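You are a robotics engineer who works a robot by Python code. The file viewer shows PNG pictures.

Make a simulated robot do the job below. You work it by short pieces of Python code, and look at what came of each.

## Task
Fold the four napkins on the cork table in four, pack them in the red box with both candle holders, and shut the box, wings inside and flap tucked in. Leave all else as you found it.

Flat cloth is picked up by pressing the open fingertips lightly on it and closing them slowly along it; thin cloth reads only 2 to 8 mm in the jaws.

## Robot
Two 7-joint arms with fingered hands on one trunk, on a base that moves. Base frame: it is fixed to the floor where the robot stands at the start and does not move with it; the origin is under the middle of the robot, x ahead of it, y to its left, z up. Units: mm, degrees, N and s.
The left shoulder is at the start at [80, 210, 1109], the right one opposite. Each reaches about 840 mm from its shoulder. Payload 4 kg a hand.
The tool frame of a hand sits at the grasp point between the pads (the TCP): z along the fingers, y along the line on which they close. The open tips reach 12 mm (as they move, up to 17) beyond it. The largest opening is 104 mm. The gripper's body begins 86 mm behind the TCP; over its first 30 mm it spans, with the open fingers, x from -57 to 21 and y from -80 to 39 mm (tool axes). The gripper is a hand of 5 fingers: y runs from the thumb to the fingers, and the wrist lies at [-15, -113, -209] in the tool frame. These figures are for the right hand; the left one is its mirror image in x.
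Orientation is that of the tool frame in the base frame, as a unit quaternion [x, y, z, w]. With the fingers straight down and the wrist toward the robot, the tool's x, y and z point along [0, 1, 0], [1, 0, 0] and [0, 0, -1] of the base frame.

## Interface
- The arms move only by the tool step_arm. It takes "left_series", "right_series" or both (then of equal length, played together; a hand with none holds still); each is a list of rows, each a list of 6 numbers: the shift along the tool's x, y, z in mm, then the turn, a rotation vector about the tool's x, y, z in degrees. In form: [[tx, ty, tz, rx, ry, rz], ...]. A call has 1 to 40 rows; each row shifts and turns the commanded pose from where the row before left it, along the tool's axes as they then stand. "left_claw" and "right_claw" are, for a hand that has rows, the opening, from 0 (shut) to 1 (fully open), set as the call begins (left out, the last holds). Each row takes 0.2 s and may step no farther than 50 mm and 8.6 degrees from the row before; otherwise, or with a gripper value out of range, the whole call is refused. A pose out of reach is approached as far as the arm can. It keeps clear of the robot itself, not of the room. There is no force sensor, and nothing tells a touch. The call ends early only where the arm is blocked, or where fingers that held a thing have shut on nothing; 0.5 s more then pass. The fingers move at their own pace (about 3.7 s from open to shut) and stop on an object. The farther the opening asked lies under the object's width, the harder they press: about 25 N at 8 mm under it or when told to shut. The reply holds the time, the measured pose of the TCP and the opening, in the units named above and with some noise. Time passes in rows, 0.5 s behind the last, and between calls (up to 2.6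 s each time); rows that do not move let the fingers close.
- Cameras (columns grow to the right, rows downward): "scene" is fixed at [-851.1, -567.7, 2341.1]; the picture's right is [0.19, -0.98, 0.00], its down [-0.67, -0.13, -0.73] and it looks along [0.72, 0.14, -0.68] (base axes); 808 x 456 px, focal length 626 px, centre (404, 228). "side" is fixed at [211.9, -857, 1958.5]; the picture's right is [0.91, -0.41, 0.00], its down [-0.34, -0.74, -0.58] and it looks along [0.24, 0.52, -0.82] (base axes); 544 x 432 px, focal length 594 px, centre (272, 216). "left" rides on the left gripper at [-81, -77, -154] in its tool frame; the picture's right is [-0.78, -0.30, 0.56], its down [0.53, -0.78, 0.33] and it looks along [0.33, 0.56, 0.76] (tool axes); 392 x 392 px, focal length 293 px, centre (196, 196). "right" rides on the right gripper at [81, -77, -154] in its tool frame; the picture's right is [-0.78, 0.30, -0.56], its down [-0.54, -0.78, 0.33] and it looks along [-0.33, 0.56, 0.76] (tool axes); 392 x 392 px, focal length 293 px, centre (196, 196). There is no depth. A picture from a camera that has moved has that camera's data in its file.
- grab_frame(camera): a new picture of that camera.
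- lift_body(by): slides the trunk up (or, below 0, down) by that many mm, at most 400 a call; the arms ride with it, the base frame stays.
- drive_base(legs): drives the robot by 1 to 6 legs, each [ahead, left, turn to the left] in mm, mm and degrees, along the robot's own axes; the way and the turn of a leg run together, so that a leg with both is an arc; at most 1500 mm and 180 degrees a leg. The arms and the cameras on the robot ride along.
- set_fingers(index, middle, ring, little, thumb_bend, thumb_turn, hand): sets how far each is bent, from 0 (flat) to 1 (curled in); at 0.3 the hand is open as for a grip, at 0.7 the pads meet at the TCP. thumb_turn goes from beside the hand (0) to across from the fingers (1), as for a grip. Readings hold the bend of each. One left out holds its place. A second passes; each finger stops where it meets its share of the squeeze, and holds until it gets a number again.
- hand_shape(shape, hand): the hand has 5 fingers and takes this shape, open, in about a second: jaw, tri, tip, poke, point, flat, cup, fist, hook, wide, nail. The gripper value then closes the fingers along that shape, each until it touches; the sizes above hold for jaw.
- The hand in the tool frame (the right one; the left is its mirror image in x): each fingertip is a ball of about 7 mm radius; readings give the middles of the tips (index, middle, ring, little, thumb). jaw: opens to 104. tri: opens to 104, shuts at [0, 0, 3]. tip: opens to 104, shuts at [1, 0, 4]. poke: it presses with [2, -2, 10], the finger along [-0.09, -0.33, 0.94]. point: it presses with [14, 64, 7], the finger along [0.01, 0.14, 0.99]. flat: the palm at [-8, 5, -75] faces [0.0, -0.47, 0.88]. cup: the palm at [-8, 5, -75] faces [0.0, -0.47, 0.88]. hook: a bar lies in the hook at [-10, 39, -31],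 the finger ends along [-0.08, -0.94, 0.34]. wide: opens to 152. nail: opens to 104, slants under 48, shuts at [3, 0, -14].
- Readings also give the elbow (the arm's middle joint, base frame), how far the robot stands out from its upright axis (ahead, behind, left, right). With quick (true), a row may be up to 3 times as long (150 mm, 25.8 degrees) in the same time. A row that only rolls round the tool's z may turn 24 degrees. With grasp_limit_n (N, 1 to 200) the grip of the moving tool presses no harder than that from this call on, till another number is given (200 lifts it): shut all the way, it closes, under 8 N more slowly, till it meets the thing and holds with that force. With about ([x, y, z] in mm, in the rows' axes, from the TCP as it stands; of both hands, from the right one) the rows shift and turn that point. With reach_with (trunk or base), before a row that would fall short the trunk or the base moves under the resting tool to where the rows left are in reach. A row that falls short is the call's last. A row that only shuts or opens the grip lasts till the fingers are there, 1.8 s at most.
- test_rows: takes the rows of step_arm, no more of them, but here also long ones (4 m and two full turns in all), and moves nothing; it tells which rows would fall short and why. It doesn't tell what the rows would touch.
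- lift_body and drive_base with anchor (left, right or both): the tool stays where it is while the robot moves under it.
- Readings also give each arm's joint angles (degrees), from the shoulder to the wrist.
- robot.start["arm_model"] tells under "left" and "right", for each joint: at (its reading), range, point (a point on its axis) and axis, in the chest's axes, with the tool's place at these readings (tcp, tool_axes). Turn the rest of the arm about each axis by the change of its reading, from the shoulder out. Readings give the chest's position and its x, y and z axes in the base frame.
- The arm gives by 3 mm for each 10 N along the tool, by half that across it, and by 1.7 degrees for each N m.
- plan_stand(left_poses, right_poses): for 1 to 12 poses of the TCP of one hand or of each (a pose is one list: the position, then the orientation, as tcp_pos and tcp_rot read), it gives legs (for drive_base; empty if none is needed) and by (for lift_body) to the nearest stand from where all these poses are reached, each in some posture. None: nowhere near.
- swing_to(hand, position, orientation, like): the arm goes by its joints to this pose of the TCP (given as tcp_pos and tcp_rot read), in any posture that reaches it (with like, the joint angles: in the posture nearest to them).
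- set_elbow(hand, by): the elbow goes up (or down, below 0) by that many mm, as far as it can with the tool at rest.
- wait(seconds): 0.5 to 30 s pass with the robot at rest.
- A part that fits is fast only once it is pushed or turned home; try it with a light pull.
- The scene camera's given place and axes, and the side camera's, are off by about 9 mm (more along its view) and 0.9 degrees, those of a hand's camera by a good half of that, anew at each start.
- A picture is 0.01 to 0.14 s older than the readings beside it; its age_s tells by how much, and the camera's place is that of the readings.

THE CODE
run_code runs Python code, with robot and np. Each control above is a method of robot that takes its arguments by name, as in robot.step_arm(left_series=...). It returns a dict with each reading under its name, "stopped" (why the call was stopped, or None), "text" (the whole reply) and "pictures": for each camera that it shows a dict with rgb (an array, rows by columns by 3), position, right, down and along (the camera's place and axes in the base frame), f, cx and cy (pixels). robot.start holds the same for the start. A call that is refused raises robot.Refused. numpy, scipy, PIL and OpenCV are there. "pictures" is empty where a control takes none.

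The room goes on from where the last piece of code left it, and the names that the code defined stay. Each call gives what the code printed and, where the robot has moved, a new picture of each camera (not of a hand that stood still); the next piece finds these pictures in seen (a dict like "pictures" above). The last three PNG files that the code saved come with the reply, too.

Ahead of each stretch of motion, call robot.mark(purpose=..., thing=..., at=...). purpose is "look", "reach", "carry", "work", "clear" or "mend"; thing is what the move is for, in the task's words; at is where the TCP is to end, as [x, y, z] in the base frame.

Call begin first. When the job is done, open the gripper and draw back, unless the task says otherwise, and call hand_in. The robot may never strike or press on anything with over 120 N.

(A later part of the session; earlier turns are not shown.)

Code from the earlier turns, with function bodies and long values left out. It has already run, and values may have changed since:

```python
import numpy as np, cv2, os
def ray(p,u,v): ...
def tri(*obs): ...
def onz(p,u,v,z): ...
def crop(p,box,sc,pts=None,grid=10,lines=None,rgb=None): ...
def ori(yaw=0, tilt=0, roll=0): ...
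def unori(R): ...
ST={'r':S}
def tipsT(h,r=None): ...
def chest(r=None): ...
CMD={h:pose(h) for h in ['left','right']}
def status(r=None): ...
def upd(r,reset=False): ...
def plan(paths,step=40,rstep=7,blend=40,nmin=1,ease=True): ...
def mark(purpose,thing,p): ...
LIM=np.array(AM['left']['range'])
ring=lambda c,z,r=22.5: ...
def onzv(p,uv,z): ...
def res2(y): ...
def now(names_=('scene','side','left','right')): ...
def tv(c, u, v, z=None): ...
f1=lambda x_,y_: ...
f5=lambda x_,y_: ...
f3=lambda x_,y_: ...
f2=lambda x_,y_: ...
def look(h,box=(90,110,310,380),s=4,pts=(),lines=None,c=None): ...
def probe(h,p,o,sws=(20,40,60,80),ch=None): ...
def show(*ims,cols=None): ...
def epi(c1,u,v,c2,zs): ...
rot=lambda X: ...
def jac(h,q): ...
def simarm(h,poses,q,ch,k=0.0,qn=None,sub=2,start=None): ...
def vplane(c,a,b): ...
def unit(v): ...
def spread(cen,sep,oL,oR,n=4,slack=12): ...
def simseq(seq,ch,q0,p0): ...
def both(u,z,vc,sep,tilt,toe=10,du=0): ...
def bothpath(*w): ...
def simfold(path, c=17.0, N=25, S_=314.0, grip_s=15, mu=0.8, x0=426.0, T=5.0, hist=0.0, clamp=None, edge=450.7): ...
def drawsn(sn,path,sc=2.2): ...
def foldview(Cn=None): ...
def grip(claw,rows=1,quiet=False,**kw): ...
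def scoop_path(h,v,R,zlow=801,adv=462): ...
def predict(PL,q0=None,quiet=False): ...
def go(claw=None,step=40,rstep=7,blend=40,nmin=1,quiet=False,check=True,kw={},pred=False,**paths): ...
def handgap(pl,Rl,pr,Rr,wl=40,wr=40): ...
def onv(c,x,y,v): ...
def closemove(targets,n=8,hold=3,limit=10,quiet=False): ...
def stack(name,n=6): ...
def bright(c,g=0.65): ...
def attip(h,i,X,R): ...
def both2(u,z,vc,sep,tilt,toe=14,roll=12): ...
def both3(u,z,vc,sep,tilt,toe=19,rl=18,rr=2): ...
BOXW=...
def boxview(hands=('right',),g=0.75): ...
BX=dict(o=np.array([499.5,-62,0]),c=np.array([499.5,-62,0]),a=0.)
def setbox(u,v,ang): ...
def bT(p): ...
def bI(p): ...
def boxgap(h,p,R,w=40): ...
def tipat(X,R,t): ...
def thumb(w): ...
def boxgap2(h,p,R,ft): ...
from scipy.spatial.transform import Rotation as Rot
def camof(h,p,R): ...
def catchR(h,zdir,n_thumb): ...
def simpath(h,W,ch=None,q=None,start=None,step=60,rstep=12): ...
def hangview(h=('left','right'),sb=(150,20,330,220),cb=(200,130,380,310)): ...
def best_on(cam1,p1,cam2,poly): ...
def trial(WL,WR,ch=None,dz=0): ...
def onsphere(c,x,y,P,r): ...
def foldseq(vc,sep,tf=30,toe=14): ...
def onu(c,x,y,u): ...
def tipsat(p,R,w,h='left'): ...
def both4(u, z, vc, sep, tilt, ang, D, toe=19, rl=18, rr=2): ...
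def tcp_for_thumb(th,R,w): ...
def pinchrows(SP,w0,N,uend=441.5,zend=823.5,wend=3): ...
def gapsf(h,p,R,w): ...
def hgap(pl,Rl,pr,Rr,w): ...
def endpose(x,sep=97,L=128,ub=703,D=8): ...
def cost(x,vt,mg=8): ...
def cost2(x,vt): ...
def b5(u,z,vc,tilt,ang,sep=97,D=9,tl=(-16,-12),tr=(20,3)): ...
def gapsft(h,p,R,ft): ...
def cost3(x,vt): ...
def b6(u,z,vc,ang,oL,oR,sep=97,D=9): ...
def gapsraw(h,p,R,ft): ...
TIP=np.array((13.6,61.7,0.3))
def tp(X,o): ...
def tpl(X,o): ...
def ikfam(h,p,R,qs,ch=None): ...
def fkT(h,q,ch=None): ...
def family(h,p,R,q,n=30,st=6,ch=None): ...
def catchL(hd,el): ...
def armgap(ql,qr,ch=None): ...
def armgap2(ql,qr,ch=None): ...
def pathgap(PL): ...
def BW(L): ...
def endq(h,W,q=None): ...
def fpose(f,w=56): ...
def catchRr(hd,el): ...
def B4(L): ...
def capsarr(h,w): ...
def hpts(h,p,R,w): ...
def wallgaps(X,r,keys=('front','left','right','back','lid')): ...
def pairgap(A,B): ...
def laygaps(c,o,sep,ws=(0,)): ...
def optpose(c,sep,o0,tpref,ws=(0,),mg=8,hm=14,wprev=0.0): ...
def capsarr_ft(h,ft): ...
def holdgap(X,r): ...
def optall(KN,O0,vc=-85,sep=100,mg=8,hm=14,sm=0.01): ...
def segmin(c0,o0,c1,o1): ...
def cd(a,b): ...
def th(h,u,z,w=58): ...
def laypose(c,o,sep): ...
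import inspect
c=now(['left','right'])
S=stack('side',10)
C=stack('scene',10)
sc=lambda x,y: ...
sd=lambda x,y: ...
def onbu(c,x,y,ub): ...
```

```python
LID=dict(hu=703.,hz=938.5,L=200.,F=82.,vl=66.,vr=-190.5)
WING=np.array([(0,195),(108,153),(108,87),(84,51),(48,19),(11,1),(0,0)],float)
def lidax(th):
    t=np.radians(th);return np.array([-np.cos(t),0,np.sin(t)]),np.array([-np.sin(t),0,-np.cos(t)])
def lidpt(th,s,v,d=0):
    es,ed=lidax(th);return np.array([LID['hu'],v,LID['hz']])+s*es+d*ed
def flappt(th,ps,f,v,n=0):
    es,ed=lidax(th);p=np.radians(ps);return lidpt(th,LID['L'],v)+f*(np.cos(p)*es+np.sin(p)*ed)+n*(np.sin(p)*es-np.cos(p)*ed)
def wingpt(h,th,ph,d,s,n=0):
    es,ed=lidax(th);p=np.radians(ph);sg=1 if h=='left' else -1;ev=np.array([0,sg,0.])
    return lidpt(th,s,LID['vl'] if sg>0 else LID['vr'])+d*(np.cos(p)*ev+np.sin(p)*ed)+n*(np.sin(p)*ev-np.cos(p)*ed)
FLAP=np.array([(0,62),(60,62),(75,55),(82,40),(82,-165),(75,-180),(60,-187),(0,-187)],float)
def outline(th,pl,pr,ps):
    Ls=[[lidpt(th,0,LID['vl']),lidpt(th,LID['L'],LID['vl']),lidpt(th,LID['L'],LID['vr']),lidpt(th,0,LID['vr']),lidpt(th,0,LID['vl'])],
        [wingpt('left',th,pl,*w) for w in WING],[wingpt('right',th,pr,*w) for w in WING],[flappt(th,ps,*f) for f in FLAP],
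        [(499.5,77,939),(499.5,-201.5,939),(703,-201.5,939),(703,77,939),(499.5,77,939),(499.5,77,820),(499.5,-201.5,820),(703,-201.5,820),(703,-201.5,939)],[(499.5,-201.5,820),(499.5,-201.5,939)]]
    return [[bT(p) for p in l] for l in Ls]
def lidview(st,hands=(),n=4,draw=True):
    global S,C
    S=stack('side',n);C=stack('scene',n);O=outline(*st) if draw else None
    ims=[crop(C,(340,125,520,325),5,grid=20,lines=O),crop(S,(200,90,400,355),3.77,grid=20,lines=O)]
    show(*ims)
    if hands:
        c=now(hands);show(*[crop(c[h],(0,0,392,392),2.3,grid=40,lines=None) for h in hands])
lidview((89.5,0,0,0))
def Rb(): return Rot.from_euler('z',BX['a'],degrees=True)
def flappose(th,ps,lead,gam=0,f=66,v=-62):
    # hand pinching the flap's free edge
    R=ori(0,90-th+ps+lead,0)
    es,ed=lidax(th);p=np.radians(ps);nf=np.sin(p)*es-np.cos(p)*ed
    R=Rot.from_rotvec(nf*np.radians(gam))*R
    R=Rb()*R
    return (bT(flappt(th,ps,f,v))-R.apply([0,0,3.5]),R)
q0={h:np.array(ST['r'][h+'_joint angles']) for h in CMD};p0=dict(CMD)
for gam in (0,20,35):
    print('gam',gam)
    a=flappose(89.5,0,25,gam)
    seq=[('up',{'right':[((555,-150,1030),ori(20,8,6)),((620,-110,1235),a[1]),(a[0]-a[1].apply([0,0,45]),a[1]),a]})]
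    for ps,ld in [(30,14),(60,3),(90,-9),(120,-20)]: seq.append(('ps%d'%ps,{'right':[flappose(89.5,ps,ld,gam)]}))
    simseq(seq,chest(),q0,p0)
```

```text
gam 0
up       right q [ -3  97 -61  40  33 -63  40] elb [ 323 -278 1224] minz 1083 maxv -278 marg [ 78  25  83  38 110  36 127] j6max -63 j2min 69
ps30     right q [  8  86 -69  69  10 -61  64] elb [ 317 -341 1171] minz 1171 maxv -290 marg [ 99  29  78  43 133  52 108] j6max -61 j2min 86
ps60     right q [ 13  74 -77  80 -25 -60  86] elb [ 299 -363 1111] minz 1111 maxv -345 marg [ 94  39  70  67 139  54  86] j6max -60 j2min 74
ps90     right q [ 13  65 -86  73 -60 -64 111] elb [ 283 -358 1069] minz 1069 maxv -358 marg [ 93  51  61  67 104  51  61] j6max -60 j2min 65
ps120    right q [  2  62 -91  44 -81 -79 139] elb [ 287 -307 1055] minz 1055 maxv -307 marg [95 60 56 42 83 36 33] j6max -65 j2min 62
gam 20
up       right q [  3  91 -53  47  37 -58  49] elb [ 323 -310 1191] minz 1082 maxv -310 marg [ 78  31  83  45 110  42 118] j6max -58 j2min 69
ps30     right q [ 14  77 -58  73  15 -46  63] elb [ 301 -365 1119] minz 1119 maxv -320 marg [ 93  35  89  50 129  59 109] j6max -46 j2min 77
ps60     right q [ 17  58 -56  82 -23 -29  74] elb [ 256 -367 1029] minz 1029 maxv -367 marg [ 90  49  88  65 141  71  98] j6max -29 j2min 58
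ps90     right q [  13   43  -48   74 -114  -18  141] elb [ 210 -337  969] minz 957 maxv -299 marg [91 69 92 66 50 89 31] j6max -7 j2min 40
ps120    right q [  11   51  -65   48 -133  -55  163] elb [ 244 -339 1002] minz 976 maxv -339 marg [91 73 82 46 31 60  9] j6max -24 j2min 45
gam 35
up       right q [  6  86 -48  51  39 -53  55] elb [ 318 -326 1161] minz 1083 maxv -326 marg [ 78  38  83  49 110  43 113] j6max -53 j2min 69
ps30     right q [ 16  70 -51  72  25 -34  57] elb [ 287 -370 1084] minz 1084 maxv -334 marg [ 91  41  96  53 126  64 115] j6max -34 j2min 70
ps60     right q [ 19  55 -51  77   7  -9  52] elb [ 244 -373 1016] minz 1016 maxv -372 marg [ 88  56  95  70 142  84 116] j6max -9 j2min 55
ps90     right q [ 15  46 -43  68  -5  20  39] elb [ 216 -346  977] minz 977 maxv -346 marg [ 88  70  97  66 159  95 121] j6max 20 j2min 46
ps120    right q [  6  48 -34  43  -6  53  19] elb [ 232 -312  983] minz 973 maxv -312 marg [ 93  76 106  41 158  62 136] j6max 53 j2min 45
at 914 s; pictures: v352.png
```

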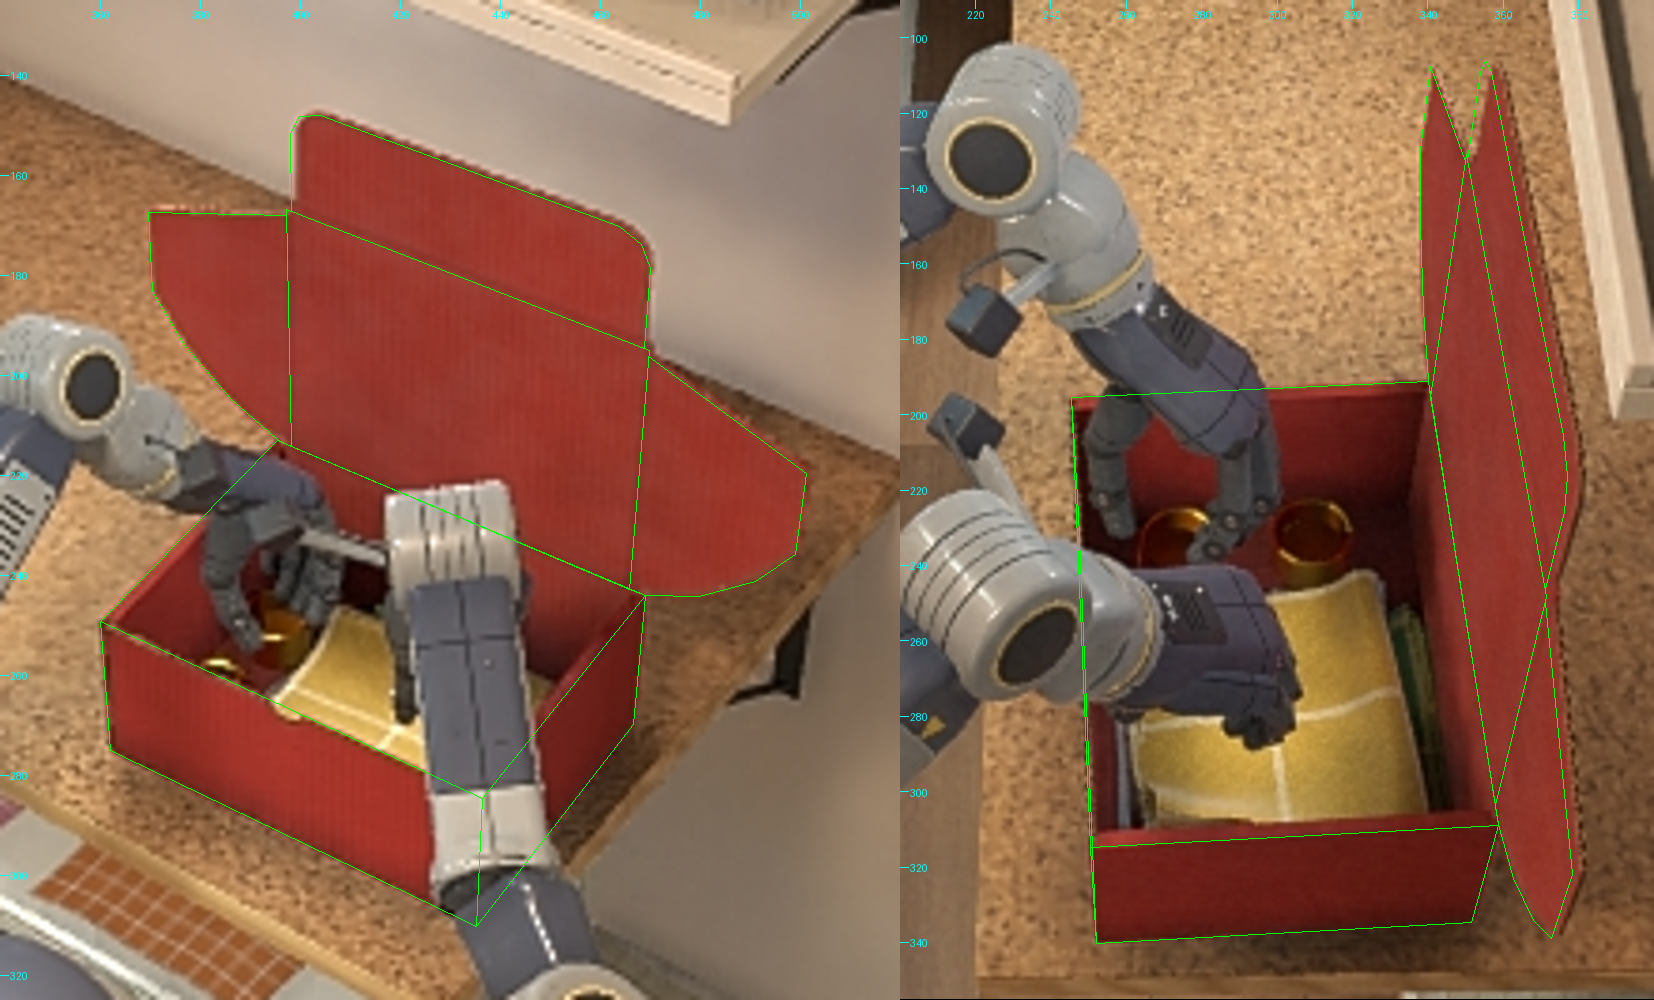

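```python
def wingpose(h,th,ph,lead,beta=45,d=92,s=140):
    es,ed=lidax(th);p=np.radians(ph+lead);sg=1 if h=='left' else -1;ev=np.array([0,sg,0.])
    ew=np.cos(p)*ev+np.sin(p)*ed;nw=np.sin(p)*ev-np.cos(p)*ed;b=np.radians(beta)
    z=-np.cos(b)*ew-np.sin(b)*es;y=nw;R=Rb()*Rot.from_matrix(np.array([np.cross(y,z),y,z]).T)
    return (bT(wingpt(h,th,ph,d,s))-R.apply([0,0,3.5]),R)
def back(a,d): return (a[0]-a[1].apply([0,0,d]),a[1])
TH0=90.5
a=flappose(TH0,0,25)
for beta in (35,45):
  print('beta',beta)
  wl=wingpose('left',TH0,0,20,beta);wr=wingpose('right',TH0,0,20,beta)
  print(unori(wl[1]),unori(wr[1]),wl[0],wr[0])
  seq=[('up',{'right':[((555,-150,1030),ori(20,8,6)),((620,-110,1235),a[1]),back(a,45),a]}),('upL',{'left':[((548,-10,1015),ori(-14,8,-8)),((620,180,1090),wl[1]),back(wl,50),wl]}),
     ('flap',{'right':[flappose(TH0,ps,ld) for ps,ld in [(30,14),(60,3),(90,-9),(120,-20)]]}),
     ('toW',{'right':[back(flappose(TH0,120,-20),50),((620,-300,1110),wr[1]),back(wr,50),wr]})]
  for th,ph,ld in [(90,30,7),(89,60,-7),(88,94,-24),(72,94,-24),(56,94,-24)]: seq.append(('w%d_%d'%(th,ph),{h:[wingpose(h,th,ph,ld,beta)] for h in CMD}))
  q,P=simseq(seq,chest(),q0,p0)
  print(armgap2(q['left'],q['right']))
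```

```text
beta 35
[ 23.37  -0.82 -54.83] [-17.97  -0.82  54.83] [ 702.54  161.55 1080.51] [ 723.55 -283.85 1080.51]
up       right q [ -5  98 -61  36  35 -62  38] elb [ 323 -271 1228] minz 1083 maxv -271 marg [ 78  24  83  34 110  36 127] j6max -62 j2min 69
upL      left  q [ -1  70  43  50   9 -72  10] elb [ 300  122 1082] minz 985 maxv 135 marg [ 83  53 103  48 153  25 162] j6max -72 j2min 49
flap     right q [  2  62 -91  45 -81 -78 138] elb [ 287 -308 1056] minz 1056 maxv -286 marg [94 28 56 41 83 37 34] j6max -59 j2min 62
toW      right q [  25  105 -147   36   31   35  169] elb [ 279 -408 1289] minz 1036 maxv -320 marg [52  0  0 34 81 35  2] j6max 38 j2min 57
w90_30   left  q [-17  58  43  79  -3 -70  29] elb [ 254   58 1024] minz 1024 maxv 112 marg [ 90  56 104  53 156  43 143] j6max -70 j2min 58
w90_30   right q [  35  115 -134   72   38   -2  163] elb [ 233 -442 1339] minz 1301 maxv -413 marg [ 72   9   1  41 126  86   4] j6max 29 j2min 107
w89_60   left  q [-33  50  43  93 -24 -64  52] elb [200   9 994] minz 994 maxv 47 marg [ 74  68 104  54 140  46 120] j6max -64 j2min 50
w89_60   right q [  35  115 -123   89   36  -37  171] elb [ 233 -444 1336] minz 1335 maxv -444 marg [ 70   9  16  58 126  78   1] j6max -9 j2min 115
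w88_94   left  q [-48  50  41  89 -58 -63  86] elb [162 -32 995] minz 991 maxv 2 marg [ 59  74 104  54 106  51  86] j6max -62 j2min 50
w88_94   right q [  22  107 -112   88   39  -72  172] elb [ 281 -402 1292] minz 1292 maxv -402 marg [ 74   9  25  57 124  43   0] j6max -41 j2min 107
w72_94   left  q [-56  30  43  96 -64 -47 111] elb [ 87  21 929] minz 929 maxv 21 marg [ 51  77 104  51 100  55  61] j6max -47 j2min 30
w72_94   right q [  30   76 -102   97   -6  -86  172] elb [ 267 -441 1129] minz 1129 maxv -413 marg [ 77  23  38  50 133  29   0] j6max -76 j2min 76
w56_94   left  q [-60  14  42  90 -94 -40 159] elb [ 40  83 903] minz 903 maxv 83 marg [ 46  80 103  51  70  70  13] j6max -40 j2min 14
w56_94   right q [ 36  45 -97  90 -51 -77 172] elb [ 188 -424  993] minz 993 maxv -424 marg [ 71  54  46  51 113  30   0] j6max -77 j2min 45
(51, (np.int64(5), np.int64(5)))
beta 45
[ 23.17  -0.66 -44.83] [-17.77  -0.66  44.83] [ 702.7   161.18 1080.98] [ 723.67 -283.47 1080.98]
up       right q [ -5  98 -61  36  35 -62  38] elb [ 323 -271 1228] minz 1083 maxv -271 marg [ 78  24  83  34 110  36 127] j6max -62 j2min 69
upL      left  q [ -1  73  38  49   1 -73  12] elb [ 305  123 1093] minz 985 maxv 133 marg [ 83  49 108  47 160  24 160] j6max -73 j2min 49
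flap     right q [  2  62 -91  45 -81 -78 138] elb [ 287 -308 1056] minz 1056 maxv -286 marg [94 28 56 41 83 37 34] j6max -59 j2min 62
toW      right q [ 30  91 -85  35 112 -43  28] elb [ 273 -447 1200] minz 1035 maxv -320 marg [53 25 53 33 51 35 37] j6max -27 j2min 57
w90_30   left  q [-15  61  37  76 -11 -75  31] elb [ 266   65 1037] minz 1037 maxv 113 marg [ 92  53 109  51 153  40 141] j6max -74 j2min 61
w90_30   right q [  40  106 -110   69   84  -26   94] elb [ 233 -475 1288] minz 1206 maxv -458 marg [67 18 37 39 55 75 78] j6max -26 j2min 92
w89_60   left  q [-28  54  34  88 -30 -74  53] elb [ 222   22 1006] minz 1006 maxv 56 marg [ 79  65 111  59 134  40 119] j6max -74 j2min 54
w89_60   right q [  34  114 -115   84   56  -43  144] elb [ 238 -446 1327] minz 1303 maxv -446 marg [68 10 31 63 88 72 28] j6max -27 j2min 109
w88_94   left  q [-39  54  29  83 -56 -77  83] elb [ 196  -14 1006] minz 1004 maxv 16 marg [ 68  70 113  59 108  38  89] j6max -74 j2min 53
w88_94   right q [  18  113 -116   83   56  -69  162] elb [ 277 -381 1322] minz 1322 maxv -381 marg [ 74  10  31  62 108  46  10] j6max -47 j2min 113
w72_94   left  q [-46  33  29  96 -58 -62 101] elb [119  28 936] minz 936 maxv 28 marg [ 61  74 117  51 106  41  71] j6max -62 j2min 33
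w72_94   right q [  26   90 -107   96   16  -86  172] elb [ 286 -425 1208] minz 1208 maxv -383 marg [ 81  12  30  51 113  29   0] j6max -70 j2min 90
w56_94   left  q [-50  16  28  94 -77 -49 137] elb [ 56  86 904] minz 904 maxv 86 marg [ 57  82 118  51  87  56  35] j6max -49 j2min 16
w56_94   right q [  32   61 -104   95  -28  -88  172] elb [ 239 -434 1058] minz 1058 maxv -430 marg [ 75  40  41  50 136  26   0] j6max -88 j2min 61
(36, (np.int64(5), np.int64(5)))
at 914 s; pictures: none, as the robot has not moved
```

```python
def simq(seq,ch,q0,p0,verbose=False):
    q=dict(q0);P=dict(p0);keep=dict(CMD);out=[]
    try:
        for name,paths in seq:
            CMD.update(P);PL=plan(paths)
            for h,ps in PL.items():
                o=simarm(h,ps,q[h],ch);Qs=np.array([a for a,_ in o]);E=np.array([b for _,b in o]);q[h]=Qs[-1];P[h]=ps[-1]
                mg=np.minimum(Qs-LIM[:,0],LIM[:,1]-Qs).min(0)
                out.append((name,h,Qs[-1],E[-1]-[ch[0][0],ch[0][1],0],mg,Qs[:,5].max()))
    finally: CMD.update(keep)
    return out,q,P
def mkseq(beta=45,lag=-24,vf=-75):
    a=flappose(TH0,0,25,v=vf);wl=wingpose('left',TH0,0,20,beta);wr=wingpose('right',TH0,0,20,beta);e=flappose(TH0,120,-20,v=vf)
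    return [('up',{'right':[((610,-120,1235),a[1]),back(a,45),a]}),('upL',{'left':[((620,170,1120),wl[1]),back(wl,50),wl]}),
     ('flap',{'right':[flappose(TH0,ps,ld,v=vf) for ps,ld in [(30,14),(60,3),(90,-9),(120,-20)]]}),
     ('toW',{'right':[back(e,45),((590,-220,1110),ori(0,45,10)),((660,-310,1125),ori(-10,10,35)),back(wr,50),wr]}),
     ('fold',{h:[wingpose(h,th,ph,ld,beta) for th,ph,ld in [(90,30,7),(89,60,-7),(88,94,lag)]] for h in CMD}),
     ('lower',{h:[wingpose(h,th,94,lag,beta) for th in (72,56)] for h in CMD})]
ch0=chest()
for du,dz in [(0,0),(0,60),(40,100),(70,140),(100,200)]:
    sh=np.array([du,0,dz]);ch=(ch0[0]+sh,ch0[1]);P0={h:(p0[h][0]+sh*[0,0,1],p0[h][1]) for h in p0}
    Q0={h:ikfam(h,*P0[h],q0[h],ch)[0] for h in q0}
    print('--',du,dz)
    out,q,P=simq(mkseq(),ch,Q0,P0)
    for n,h,qq,e,mg,j6 in out: print('%-6s %-5s'%(n,h),qq.round(0).astype(int),'elb',e.round(0).astype(int),'min marg %d (j%d)'%(mg.min(),mg.argmin()+1),'j6max %d'%j6)
```

```text
-- 0 0
up     right [ -3  97 -61  38  36 -62  37] elb [ 377 -212 1227] min marg 23 (j2) j6max -62
upL    left  [ -1  73  37  49   2 -73  12] elb [ 359  194 1093] min marg 21 (j6) j6max -73
flap   right [  5  61 -90  47 -83 -77 138] elb [ 337 -248 1051] min marg 28 (j2) j6max -57
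toW    right [ 29  84 -64  35  90 -50  29] elb [ 331 -365 1160] min marg 33 (j4) j6max -46
fold   left  [-39  54  29  83 -56 -77  83] elb [ 251   58 1006] min marg 38 (j6) j6max -73
fold   right [ 23  88 -86  83  31 -87 143] elb [ 346 -343 1186] min marg 28 (j6) j6max -44
lower  left  [-50  16  28  94 -77 -49 137] elb [111 157 904] min marg 35 (j7) j6max -49
lower  right [  32   60 -104   95  -28  -88  172] elb [ 293 -363 1056] min marg 0 (j7) j6max -86
-- 0 60
up     right [  0  90 -63  44  31 -60  43] elb [ 378 -226 1249] min marg 31 (j2) j6max -59
upL    left  [ -2  67  39  48   4 -68   8] elb [ 346  192 1124] min marg 24 (j6) j6max -68
flap   right [ -2  56 -88  33 -87 -81 147] elb [ 327 -218 1089] min marg 25 (j7) j6max -55
toW    right [ 29  81 -73  35  98 -42  25] elb [ 326 -369 1204] min marg 28 (j7) j6max -37
fold   left  [-44  48  37  83 -57 -68  87] elb [ 221   57 1044] min marg 46 (j6) j6max -65
fold   right [ 23  86 -95  82  28 -81 151] elb [ 346 -342 1236] min marg 20 (j7) j6max -32
lower  left  [-56  13  35  86 -87 -46 152] elb [ 96 163 961] min marg 20 (j7) j6max -46
lower  right [  33   48 -102   86  -41  -81  172] elb [ 257 -349 1062] min marg 0 (j7) j6max -80
-- 40 100
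up     right [  6  83 -65  60  25 -65  50] elb [ 371 -256 1253] min marg 34 (j6) j6max -65
upL    left  [ -6  57  42  61   8 -71   6] elb [ 318  176 1120] min marg 20 (j6) j6max -71
flap   right [  0  50 -91  37 -88 -87 145] elb [ 310 -227 1107] min marg 27 (j7) j6max -60
toW    right [ 39  80 -88  50 103 -33  31] elb [ 295 -409 1244] min marg 27 (j6) j6max -29
fold   left  [-53  39  44  90 -57 -66  89] elb [ 174   61 1056] min marg 44 (j6) j6max -62
fold   right [  25   82 -100   90   24  -84  159] elb [ 338 -353 1259] min marg 13 (j7) j6max -20
lower  left  [-70   5  43  86 -90 -52 162] elb [ 67 199 997] min marg 9 (j7) j6max -50
lower  right [  40   38 -107   87  -52  -80  172] elb [ 213 -346 1067] min marg 0 (j7) j6max -80
-- 70 140
up     right [  9  77 -67  70  20 -68  56] elb [ 361 -273 1261] min marg 32 (j6) j6max -67
upL    left  [ -8  49  44  68  12 -71   3] elb [ 290  168 1129] min marg 17 (j6) j6max -71
flap   right [ -2  46 -92  34 -89 -92 146] elb [ 294 -221 1129] min marg 23 (j6) j6max -63
toW    right [  44   81 -101   58  111  -22   32] elb [ 279 -427 1294] min marg 22 (j6) j6max -13
fold   left  [-62  32  51  94 -57 -64  94] elb [ 133   75 1076] min marg 44 (j6) j6max -59
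fold   right [ 26  45 -74  94 164  88 -48] elb [ 259 -322 1127] min marg 0 (j3) j6max 88
lower  left  [-84  -2  48  83 -90 -60 172] elb [  60  234 1038] min marg 0 (j7) j6max -55
lower  right [  52   24 -110   84  112   72   -3] elb [ 141 -321 1067] min marg 0 (j5) j6max 86
-- 100 200
up     right [ 12  68 -71  78  12 -68  61] elb [ 343 -285 1279] min marg 32 (j6) j6max -67
upL    left  [-10  40  47  70  18 -67  -1] elb [ 252  165 1157] min marg 15 (j6) j6max -66
flap   right [-13  40 -88  19 -87 -98 154] elb [ 271 -184 1169] min marg 16 (j6) j6max -63
toW    right [  36   92 -140   61   57   12  116] elb [ 313 -394 1424] min marg 4 (j3) j6max 15
fold   left  [-72  21  58  94 -57 -61 105] elb [  91  113 1114] min marg 35 (j1) j6max -51
fold   right [ 33  36 -82  94 -20 -83 137] elb [ 213 -318 1153] min marg 16 (j3) j6max 3
lower  left  [-95  -7  50  73 -90 -68 172] elb [  66  261 1101] min marg 0 (j7) j6max -58
lower  right [  66   16 -120   75  -81  -69  172] elb [ 101 -300 1113] min marg 0 (j7) j6max -68
at 914 s; pictures: none, as the robot has not moved
```

```python
seq=mkseq()
fam=family('right',*p0['right'],q0['right'],n=14)
for i,q,e in fam[::3]:
    Q0=dict(q0);Q0['right']=q
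    out,qq,P=simq([(n,{'right':p['right']}) for n,p in seq if 'right' in p],ch0,Q0,p0)
    print(i,'elb',e.round(0),q.round(0))
    for n,h,qq,e,mg,j6 in out: print('    %-6s'%n,qq.round(0).astype(int),'elb',e.round(0).astype(int),'min marg %d (j%d)'%(mg.min(),mg.argmin()+1),'j6max %d'%j6)
```

```text
-13 elb [ 245. -272.  994.] [ -3.  51. -11.  72.  19. -89.  -2.]
    up     [-14  88 -17  38  -2 -66  21] elb [ 370 -140 1168] min marg 22 (j6) j6max -66
    flap   [  -5   44  -39   47 -130  -59  144] elb [ 276 -202  971] min marg 28 (j7) j6max -28
    toW    [ 13  75  -1  35  35 -66  19] elb [ 355 -271 1099] min marg 30 (j7) j6max -20
    fold   [ -9  51 -15  83 -26 -89  96] elb [ 297 -180  994] min marg 26 (j6) j6max -67
    lower  [ -4  14 -23  95 -65 -51 138] elb [ 135 -212  903] min marg 28 (j6) j6max -50
-10 elb [ 251. -305. 1003.] [  5.  53. -24.  72.  27. -87.   3.]
    up     [-11  89 -27  38   6 -66  25] elb [ 374 -159 1176] min marg 23 (j6) j6max -66
    flap   [  -2   47  -51   47 -120  -62  141] elb [ 288 -217  983] min marg 30 (j7) j6max -35
    toW    [ 17  75 -14  35  46 -63  23] elb [ 349 -296 1102] min marg 33 (j7) j6max -26
    fold   [  1  54 -30  83 -17 -92 104] elb [ 311 -223 1008] min marg 23 (j6) j6max -64
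    lower  [ 13  17 -44  95 -61 -56 141] elb [ 149 -238  907] min marg 25 (j6) j6max -55
-7 elb [ 257. -338. 1018.] [ 11.  56. -37.  72.  35. -84.   9.]
    up     [ -8  91 -37  38  15 -66  29] elb [ 377 -177 1188] min marg 25 (j6) j6max -65
    flap   [   1   50  -62   47 -109  -66  139] elb [ 302 -230  998] min marg 32 (j7) j6max -42
    toW    [ 21  77 -29  35  58 -60  26] elb [ 343 -320 1112] min marg 33 (j4) j6max -33
    fold   [ 10  60 -46  83  -5 -93 113] elb [ 325 -267 1036] min marg 21 (j6) j6max -60
    lower  [ 29  27 -69  95 -55 -65 147] elb [ 181 -286  926] min marg 23 (j6) j6max -65
-4 elb [ 263. -369. 1040.] [ 17.  61. -49.  72.  44. -79.  14.]
    up     [ -5  94 -47  38  24 -64  33] elb [ 378 -194 1202] min marg 28 (j2) j6max -64
    flap   [  3  54 -74  47 -99 -70 138] elb [ 317 -241 1018] min marg 33 (j2) j6max -49
    toW    [ 25  79 -43  35  71 -56  28] elb [ 338 -342 1128] min marg 33 (j4) j6max -43
    fold   [ 18  69 -62  83   8 -93 125] elb [ 337 -308 1083] min marg 21 (j6) j6max -55
    lower  [ 34  45 -91  95 -42 -79 160] elb [ 240 -343  984] min marg 11 (j7) j6max -78
-1 elb [ 269. -396. 1070.] [ 22.  67. -61.  72.  52. -74.  19.]
    up     [ -3  96 -58  38  33 -63  36] elb [ 378 -208 1220] min marg 25 (j2) j6max -62
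    flap   [  4  59 -86  47 -87 -75 138] elb [ 332 -248 1042] min marg 29 (j2) j6max -56
    toW    [ 28  83 -59  35  85 -51  29] elb [ 333 -360 1151] min marg 33 (j4) j6max -50
    fold   [ 22  83 -79  83  24 -89 138] elb [ 346 -338 1155] min marg 25 (j6) j6max -47
    lower  [  32   60 -104   95  -28  -88  172] elb [ 292 -363 1054] min marg 0 (j7) j6max -87
1 elb [ 273. -410. 1094.] [ 24.  71. -68.  72.  58. -70.  22.]
    up     [ -2  99 -65  38  39 -61  39] elb [ 377 -215 1234] min marg 22 (j2) j6max -61
    flap   [  5  63 -94  47 -79 -78 138] elb [ 342 -248 1060] min marg 27 (j2) j6max -58
    toW    [ 29  86 -69  35  95 -48  29] elb [ 330 -369 1170] min marg 33 (j4) j6max -42
    fold   [ 23  94 -92  83  37 -83 148] elb [ 346 -343 1221] min marg 23 (j7) j6max -40
    lower  [  32   61 -104   95  -28  -88  172] elb [ 293 -363 1057] min marg 0 (j7) j6max -83
4 elb [ 278. -426. 1135.] [ 26.  79. -80.  72.  67. -63.  26.]
    up     [ -1 102 -76  38  49 -59  42] elb [ 373 -223 1257] min marg 18 (j2) j6max -58
    flap   [   3   68 -106   47  -67  -84  140] elb [ 356 -244 1090] min marg 22 (j2) j6max -56
    toW    [ 30  91 -86  35 113 -43  27] elb [ 327 -376 1202] min marg 19 (j2) j6max -29
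    fold   [  16  116 -121   83   60  -66  164] elb [ 327 -297 1340] min marg 6 (j2) j6max -24
    lower  [  32   61 -104   95  -28  -88  172] elb [ 293 -363 1057] min marg 0 (j7) j6max -66
7 elb [ 282. -432. 1178.] [ 27.  86. -90.  72.  77. -56.  28.]
    up     [  0 106 -88  38  59 -55  45] elb [ 366 -227 1281] min marg 11 (j2) j6max -55
    flap   [   1   73 -118   47  -54  -89  143] elb [ 368 -231 1120] min marg 17 (j2) j6max -52
    toW    [ 30  92 -88  35 115 -42  27] elb [ 327 -376 1206] min marg 4 (j2) j6max -14
    fold   [  14  119 -126   83   63  -63  166] elb [ 323 -285 1354] min marg 3 (j2) j6max -21
    lower  [  32   61 -104   95  -28  -88  172] elb [ 293 -363 1057] min marg 0 (j7) j6max -63
10 elb [ 284. -428. 1222.] [  26.   94. -101.   72.   86.  -48.   30.]
    up     [   0  111 -100   38   70  -51   47] elb [ 358 -225 1306] min marg 2 (j2) j6max -48
    flap   [  -2   78 -131   47  -40  -93  147] elb [ 375 -211 1148] min marg 9 (j2) j6max -47
    toW    [  21  108 -147   36   18   34  172] elb [ 335 -319 1306] min marg 0 (j2) j6max 37
    fold   [   9  124 -136   83   68  -57  169] elb [ 314 -260 1377] min marg 0 (j2) j6max 28
    lower  [  32   61 -104   95  -28  -88  172] elb [ 293 -363 1057] min marg 0 (j7) j6max -58
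13 elb [ 284. -415. 1262.] [  24.  101. -111.   72.   97.  -41.   30.]
    up     [  -1  112 -106   38   75  -50   48] elb [ 354 -223 1316] min marg 0 (j2) j6max -40
    flap   [  -4   80 -137   47  -34  -94  149] elb [ 376 -200 1159] min marg 6 (j2) j6max -44
    toW    [  21  108 -147   36   18   34  172] elb [ 335 -319 1306] min marg 0 (j2) j6max 37
    fold   [   9  124 -136   83   68  -57  169] elb [ 314 -260 1377] min marg 0 (j2) j6max 28
    lower  [  32   61 -104   95  -28  -88  172] elb [ 293 -363 1057] min marg 0 (j7) j6max -58
at 914 s; pictures: none, as the robot has not moved
```

```python
from matplotlib.path import Path as _P
```

```text
Traceback (most recent call last):
  File "code518", line 2, in <module>
    from matplotlib.path import Path as _P
ModuleNotFoundError: No module named 'matplotlib'
at 914 s; pictures: none, as the robot has not moved
```

```python
import cv2
from scipy.spatial import cKDTree
def fill(poly,st=4):
    poly=np.array(poly,np.float32);lo=poly.min(0);hi=poly.max(0)
    G=[(x,y) for x in np.arange(lo[0],hi[0]+.1,st) for y in np.arange(lo[1],hi[1]+.1,st) if cv2.pointPolygonTest(poly,(float(x),float(y)),False)>=0]
    for a,b in zip(poly,np.roll(poly,-1,0)):
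        n=int(np.linalg.norm(b-a)/st)+2;G+=[tuple(a+(b-a)*t) for t in np.linspace(0,1,n)]
    return np.array(G)
GW=fill(WING);GF=fill(FLAP);GL=fill([(0,66),(200,66),(200,-190),(0,-190)],5)
def _box(lo,hi,st=4):
    ax=[np.linspace(a,b,max(2,int((b-a)/st)+1)) for a,b in zip(lo,hi)];return np.stack(np.meshgrid(*ax),-1).reshape(-1,3)
GB=np.vstack([_box((499.5,-201,860),(503,77,939)),_box((499.5,68,860),(703,77,939)),_box((499.5,-201,860),(703,-193,939)),_box((700,-201,860),(703,77,939))])
def panels(th,pl,pr,ps):
    es,ed=lidax(th);o=np.array([LID['hu'],0,LID['hz']]);ev=np.array([0,1.,0]);D={}
    D['lid']=o+GL[:,:1]*es+GL[:,1:]*ev
    p=np.radians(ps);D['flap']=o+LID['L']*es+GF[:,:1]*(np.cos(p)*es+np.sin(p)*ed)+GF[:,1:]*ev
    for n,ph,sg,v in(('wL',pl,1,LID['vl']),('wR',pr,-1,LID['vr'])):
        p=np.radians(ph);D[n]=o+v*ev+GW[:,1:]*es+GW[:,:1]*(np.cos(p)*sg*ev+np.sin(p)*ed)
    D['box']=GB
    return {k:cKDTree(bT(v)) for k,v in D.items()}
def clear(h,p,R,w,PN):
    X,r=hpts(h,p,R,w);o={k:float((t.query(X)[0]-r-(1.5 if k!='box' else 0)).min()) for k,t in PN.items()}
    o['shelf']=float((np.sqrt(np.maximum(0,711-X[:,0])**2+np.maximum(0,1322-X[:,2])**2)-r).min())
    o['table']=float((np.sqrt(np.maximum(0,450-X[:,0])**2+np.maximum(0,X[:,2]-820)**2)-r).min())
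    return o
def pclear(PL,w,st):
    PN=panels(*st)
    for h,ps in PL.items():
        o=[clear(h,p,R,w[h],PN) for p,R in ps]
        print(h,{k:(round(min(x[k] for x in o)),int(np.argmin([x[k] for x in o]))) for k in o[0]},len(ps))
VF=-70
a=flappose(TH0,0,25,v=VF);wl=wingpose('left',TH0,0,20)
paths=dict(right=[((556,-142,1030),ori(18,6,5)),((615,-100,1225),a[1]),back(a,50)],left=[((548,-12,1025),ori(-10,4,-18)),((610,160,1120),ori(15,0,-38)),back(wl,50)])
PL=plan(paths,blend=60);pclear(PL,dict(left=44,right=44),(TH0,0,0,0));pathgap(PL)
print(back(a,50)[0],a[0])
PN=panels(TH0,0,0,0)
for w in (44,30,20,10,4): print(w,{k:round(v) for k,v in clear('right',*a,w,PN).items()})
for ps,ld in [(30,14),(60,3),(90,-9),(120,-20),(130,-24)]:
    print(ps,{k:round(v) for k,v in clear('right',*flappose(TH0,ps,ld,v=VF),4,panels(TH0,0,0,ps)).items()})
```

```text
right {'lid': (86, 5), 'flap': (27, 9), 'wL': (168, 10), 'wR': (100, 4), 'box': (28, 0), 'shelf': (-1, 10), 'table': (141, 0)} 11
left {'lid': (84, 5), 'flap': (89, 5), 'wL': (22, 9), 'wR': (187, 0), 'box': (27, 0), 'shelf': (102, 10), 'table': (137, 0)} 11
[8, 21, 39, 62, 85, 109, 132, 150, 165, 172, 175] worst pair (9, 9)
[ 693.31  -69.84 1253.17] [ 714.02  -68.86 1207.67]
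44 {'lid': 50, 'flap': 13, 'wL': 140, 'wR': 119, 'box': 246, 'shelf': 20, 'table': 364}
30 {'lid': 50, 'flap': 7, 'wL': 140, 'wR': 116, 'box': 248, 'shelf': 20, 'table': 367}
20 {'lid': 51, 'flap': 2, 'wL': 141, 'wR': 114, 'box': 250, 'shelf': 20, 'table': 369}
10 {'lid': 52, 'flap': -2, 'wL': 141, 'wR': 112, 'box': 252, 'shelf': 20, 'table': 371}
4 {'lid': 53, 'flap': -4, 'wL': 140, 'wR': 111, 'box': 253, 'shelf': 20, 'table': 372}
30 {'lid': 54, 'flap': -3, 'wL': 139, 'wR': 110, 'box': 244, 'shelf': 59, 'table': 361}
60 {'lid': 56, 'flap': -1, 'wL': 138, 'wR': 108, 'box': 206, 'shelf': 113, 'table': 308}
90 {'lid': 54, 'flap': -2, 'wL': 136, 'wR': 106, 'box': 109, 'shelf': 159, 'table': 201}
120 {'lid': 46, 'flap': -2, 'wL': 133, 'wR': 100, 'box': 5, 'shelf': 200, 'table': 96}
130 {'lid': 38, 'flap': -2, 'wL': 130, 'wR': 96, 'box': -24, 'shelf': 211, 'table': 68}
at 914 s; pictures: none, as the robot has not moved
```

```python
print(tri((C,485.6,150),(S,389.5,201)),tri((C,486.5,140),(S,390,187)))
a=flappose(TH0,0,28,v=VF,f=67)
paths=dict(right=[((556,-142,1030),ori(18,6,5)),((600,-100,1205),ori(6,42,0)),((696,-70,1224),ori(2.7,44,0)),a],
           left=[((548,-12,1025),ori(-10,4,-18)),((590,130,1115),ori(12,0,-34)),((660,190,1122),wl[1]),back(wl,50)])
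PL=plan(paths,blend=45,step=[45,45,35,14]);pclear(PL,dict(left=50,right=50),(TH0,0,0,0));pathgap(PL)
```

```text
(array([ 711.2, -228.9, 1321.3]), [0.3, 0.3]) (array([ 705.6, -232.1, 1357.7]), [1.4, 1.4])
right {'lid': (49, 13), 'flap': (8, 10), 'wL': (140, 13), 'wR': (103, 0), 'box': (28, 0), 'shelf': (19, 12), 'table': (143, 0)} 14
left {'lid': (88, 5), 'flap': (92, 5), 'wL': (26, 10), 'wR': (187, 0), 'box': (27, 0), 'shelf': (102, 13), 'table': (138, 0)} 14
[9, 23, 41, 61, 81, 101, 119, 133, 144, 152, 157, 159, 159, 160] worst pair (9, 9)
at 914 s; pictures: none, as the robot has not moved
```

```python
mark('reach','box flap',a[0])
r=upd(robot.set_elbow(hand='right',by=-60));status()
r=go(claw={'left':50/104,'right':50/104},blend=45,step=[45,45,35,14],pred=True,**paths)
lidview((TH0,0,0,0),('left','right'))
```

```text
t=915.2 stopped=None base [-59. -68.] hd -0.1 chest z 1198
  left [553.3 -34.3 958. ] [-17.4  -3.  -16. ] w 30.2 err [ 0.1  0.9 -0.4] elb [225.  48. 996.] q [-22  51  22  73   4 -90  -9]
  right [ 557.6 -131.8  958.3] [22.1 -3.5  5.6] w 29.4 err [ 0.   0.4 -0.2] elb [ 258. -352. 1027.] q [ 14  58 -42  73  39 -82  11]
 pred right q [ -7  89 -39  42  13 -64  32] elb [ 322. -253. 1178.] counter gap 1096 table/box gap 134 margins [ 91  35 103  40 126  31 130] max j6 -61 min j2 58
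 pred left q [  2  77  38  49   1 -79  11] elb [ 311.  140. 1113.] counter gap 699 table/box gap 132 margins [ 84  47 109  47 161  15 160] max j6 -79 min j2 51
t=919.2 stopped=None base [-59. -68.] hd -0.1 chest z 1197
  left [ 689.8  194.8 1115.9] [ 23.2  -0.8 -44.7] w 49.4 err [ 0.5  1.  -0.5] elb [ 310.  140. 1113.] q [  2  77  38  50   1 -80  11]
  right [ 713.6  -67.  1208.1] [ 2.8 27.5 -0.2] w 49.4 err [-0.2  1.9 -0.5] elb [ 320. -251. 1176.] q [ -8  89 -37  42  12 -65  31]
at 919 s; pictures: scene, right, left, side, v353.png, v354.png
```

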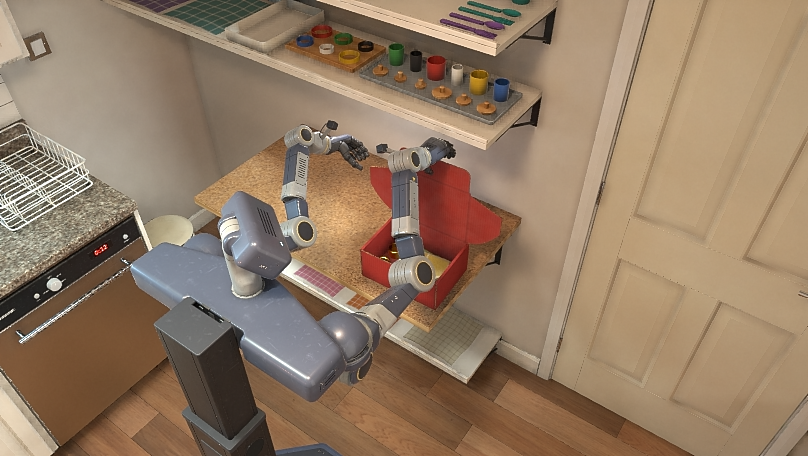

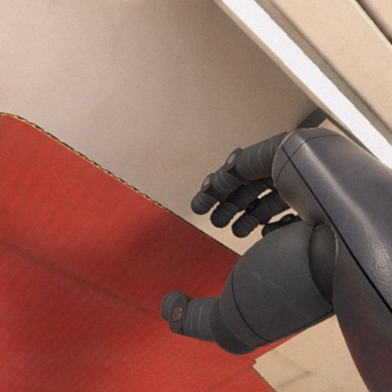

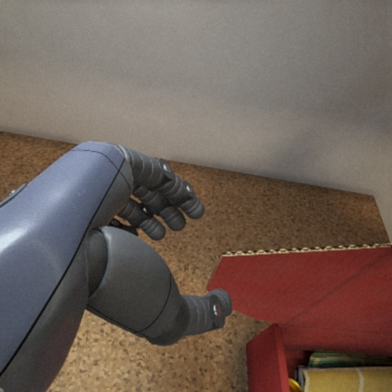

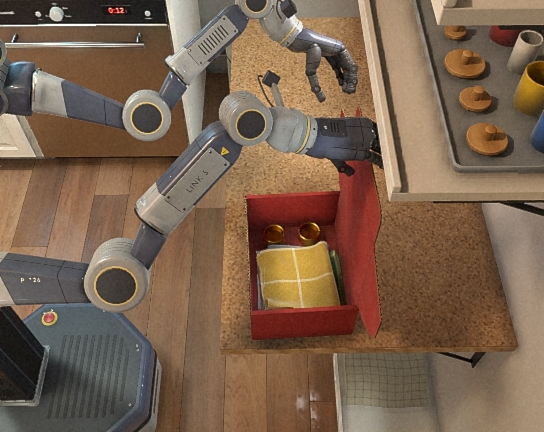

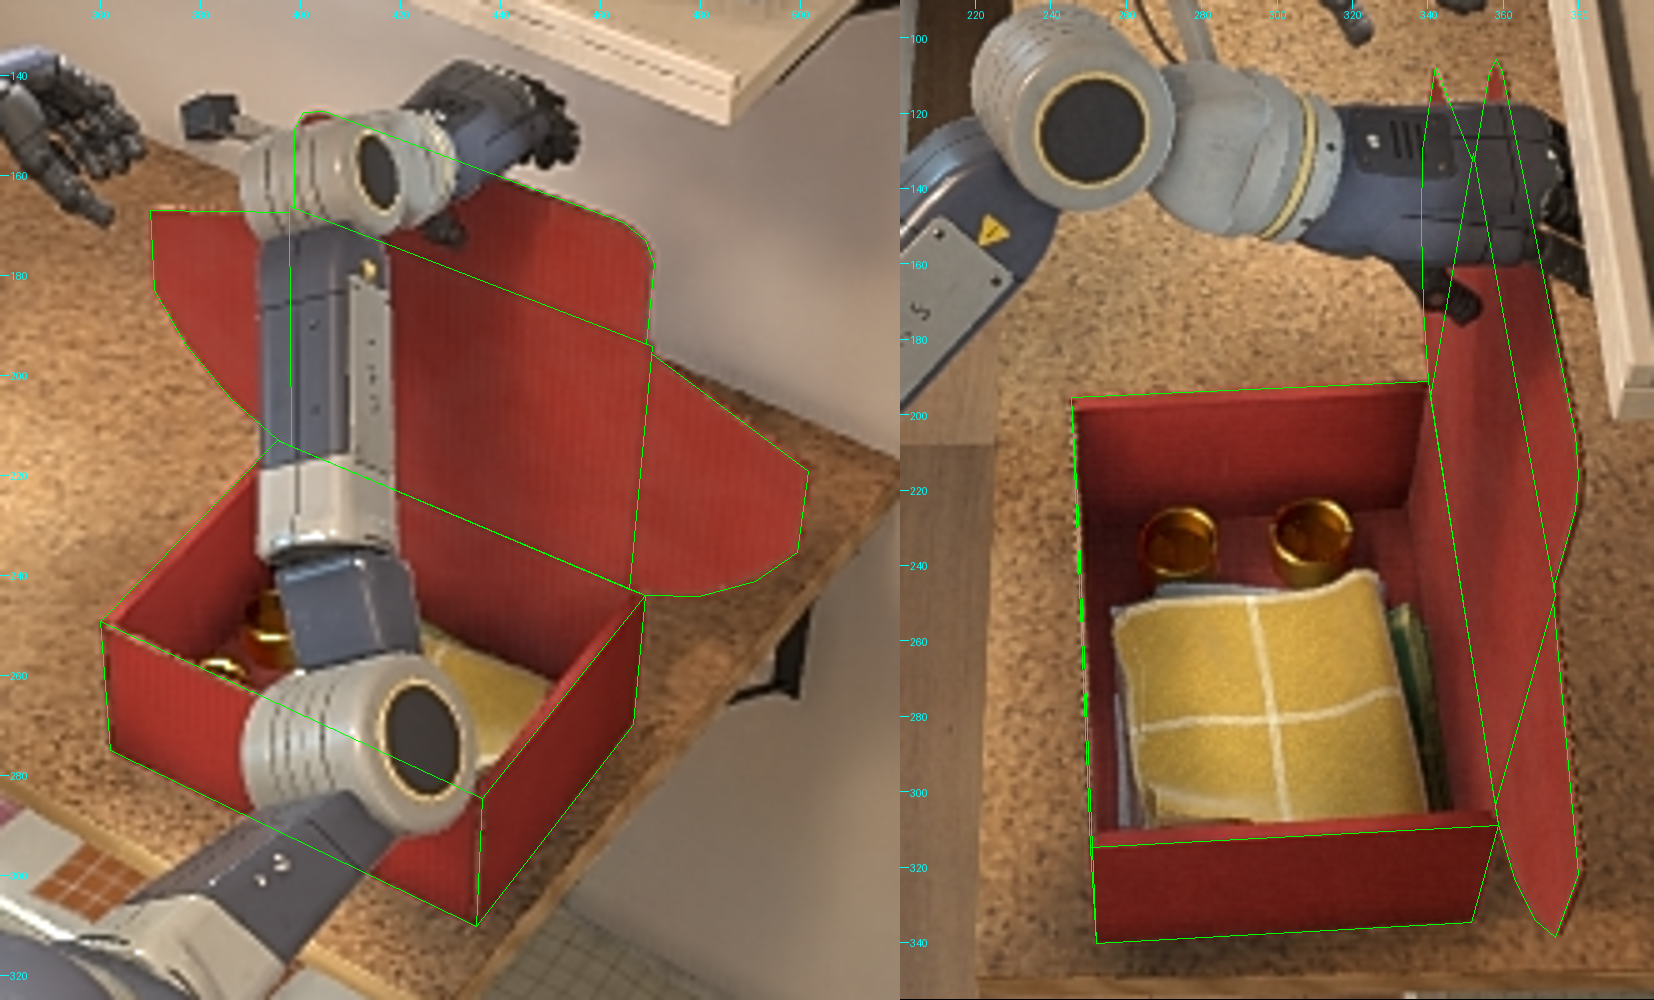

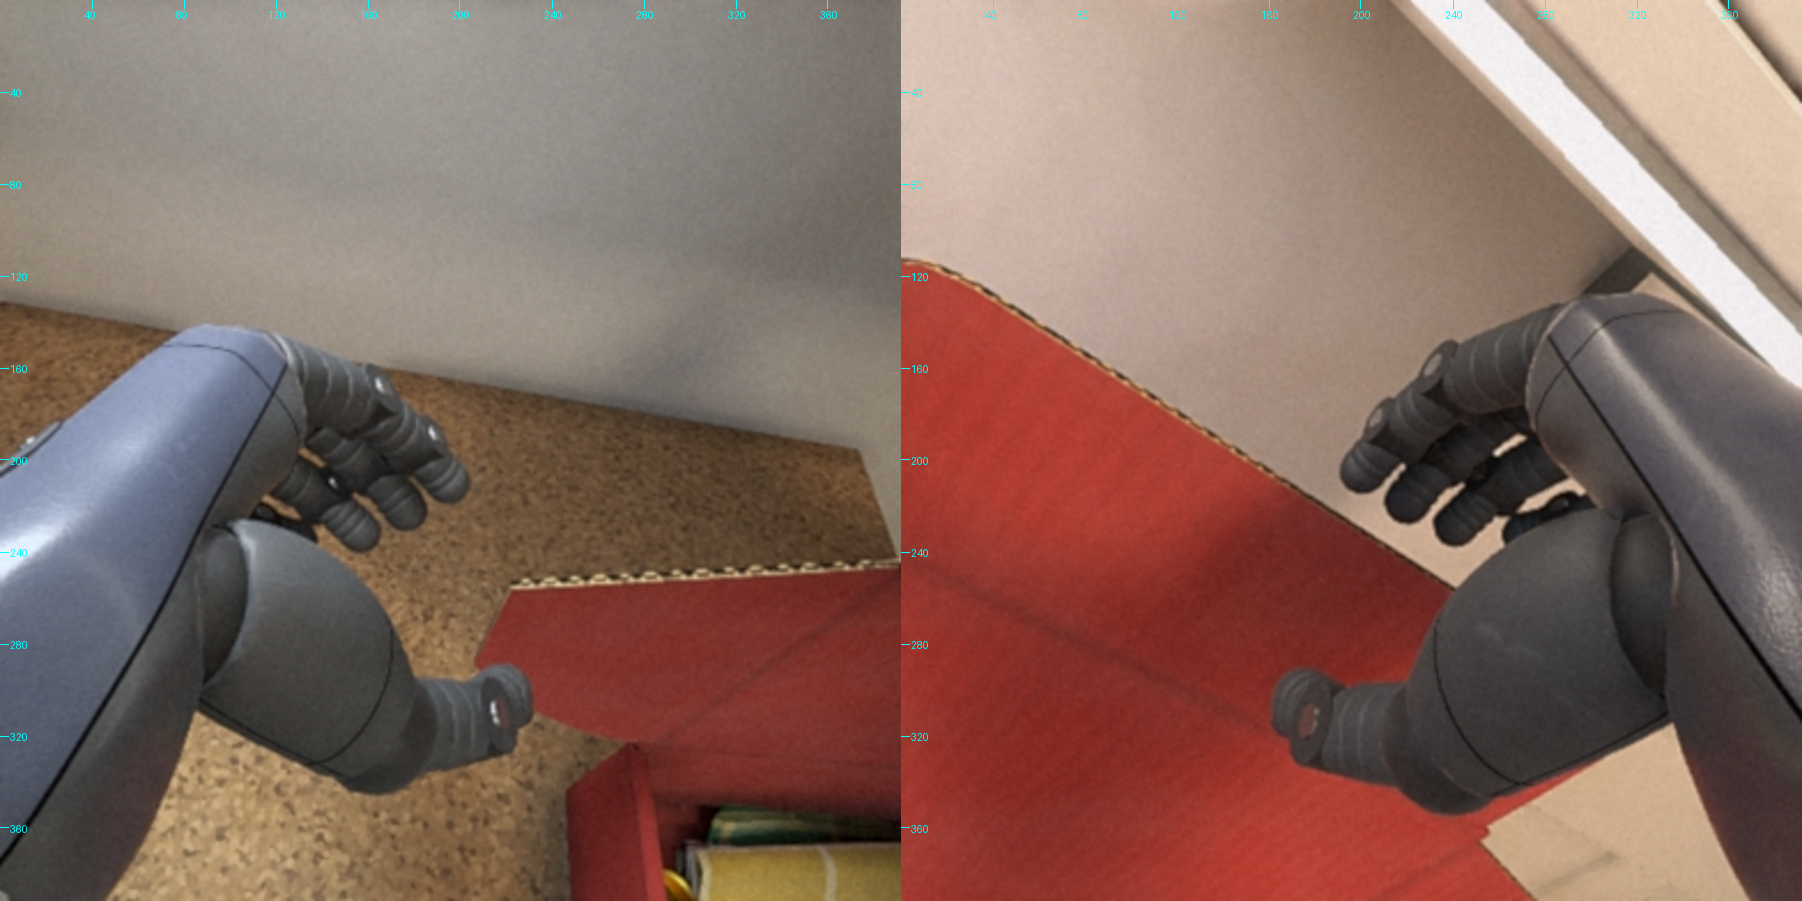

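```python
def clipl(c,L,n=20):
    out=[]
    for l in L:
        l=np.array(l);P=np.vstack([a+(b-a)*np.linspace(0,1,n)[:,None] for a,b in zip(l[:-1],l[1:])]);ok=(P-c['position'])@c['along']>25
        cur=[]
        for p,k in zip(P,ok):
            if k: cur.append(p)
            else:
                if len(cur)>1: out.append(cur)
                cur=[]
        if len(cur)>1: out.append(cur)
    return out
def handview(st,hands=('left','right'),s=2.4):
    c=now(hands);show(*[crop(c[h],(0,0,392,392),s,grid=40,pts=tipsT(h),lines=clipl(c[h],outline(*st)) if st else None) for h in hands]);return c
c=handview((TH0,0,0,0))
```

```text
at 919 s; pictures: v355.png
```

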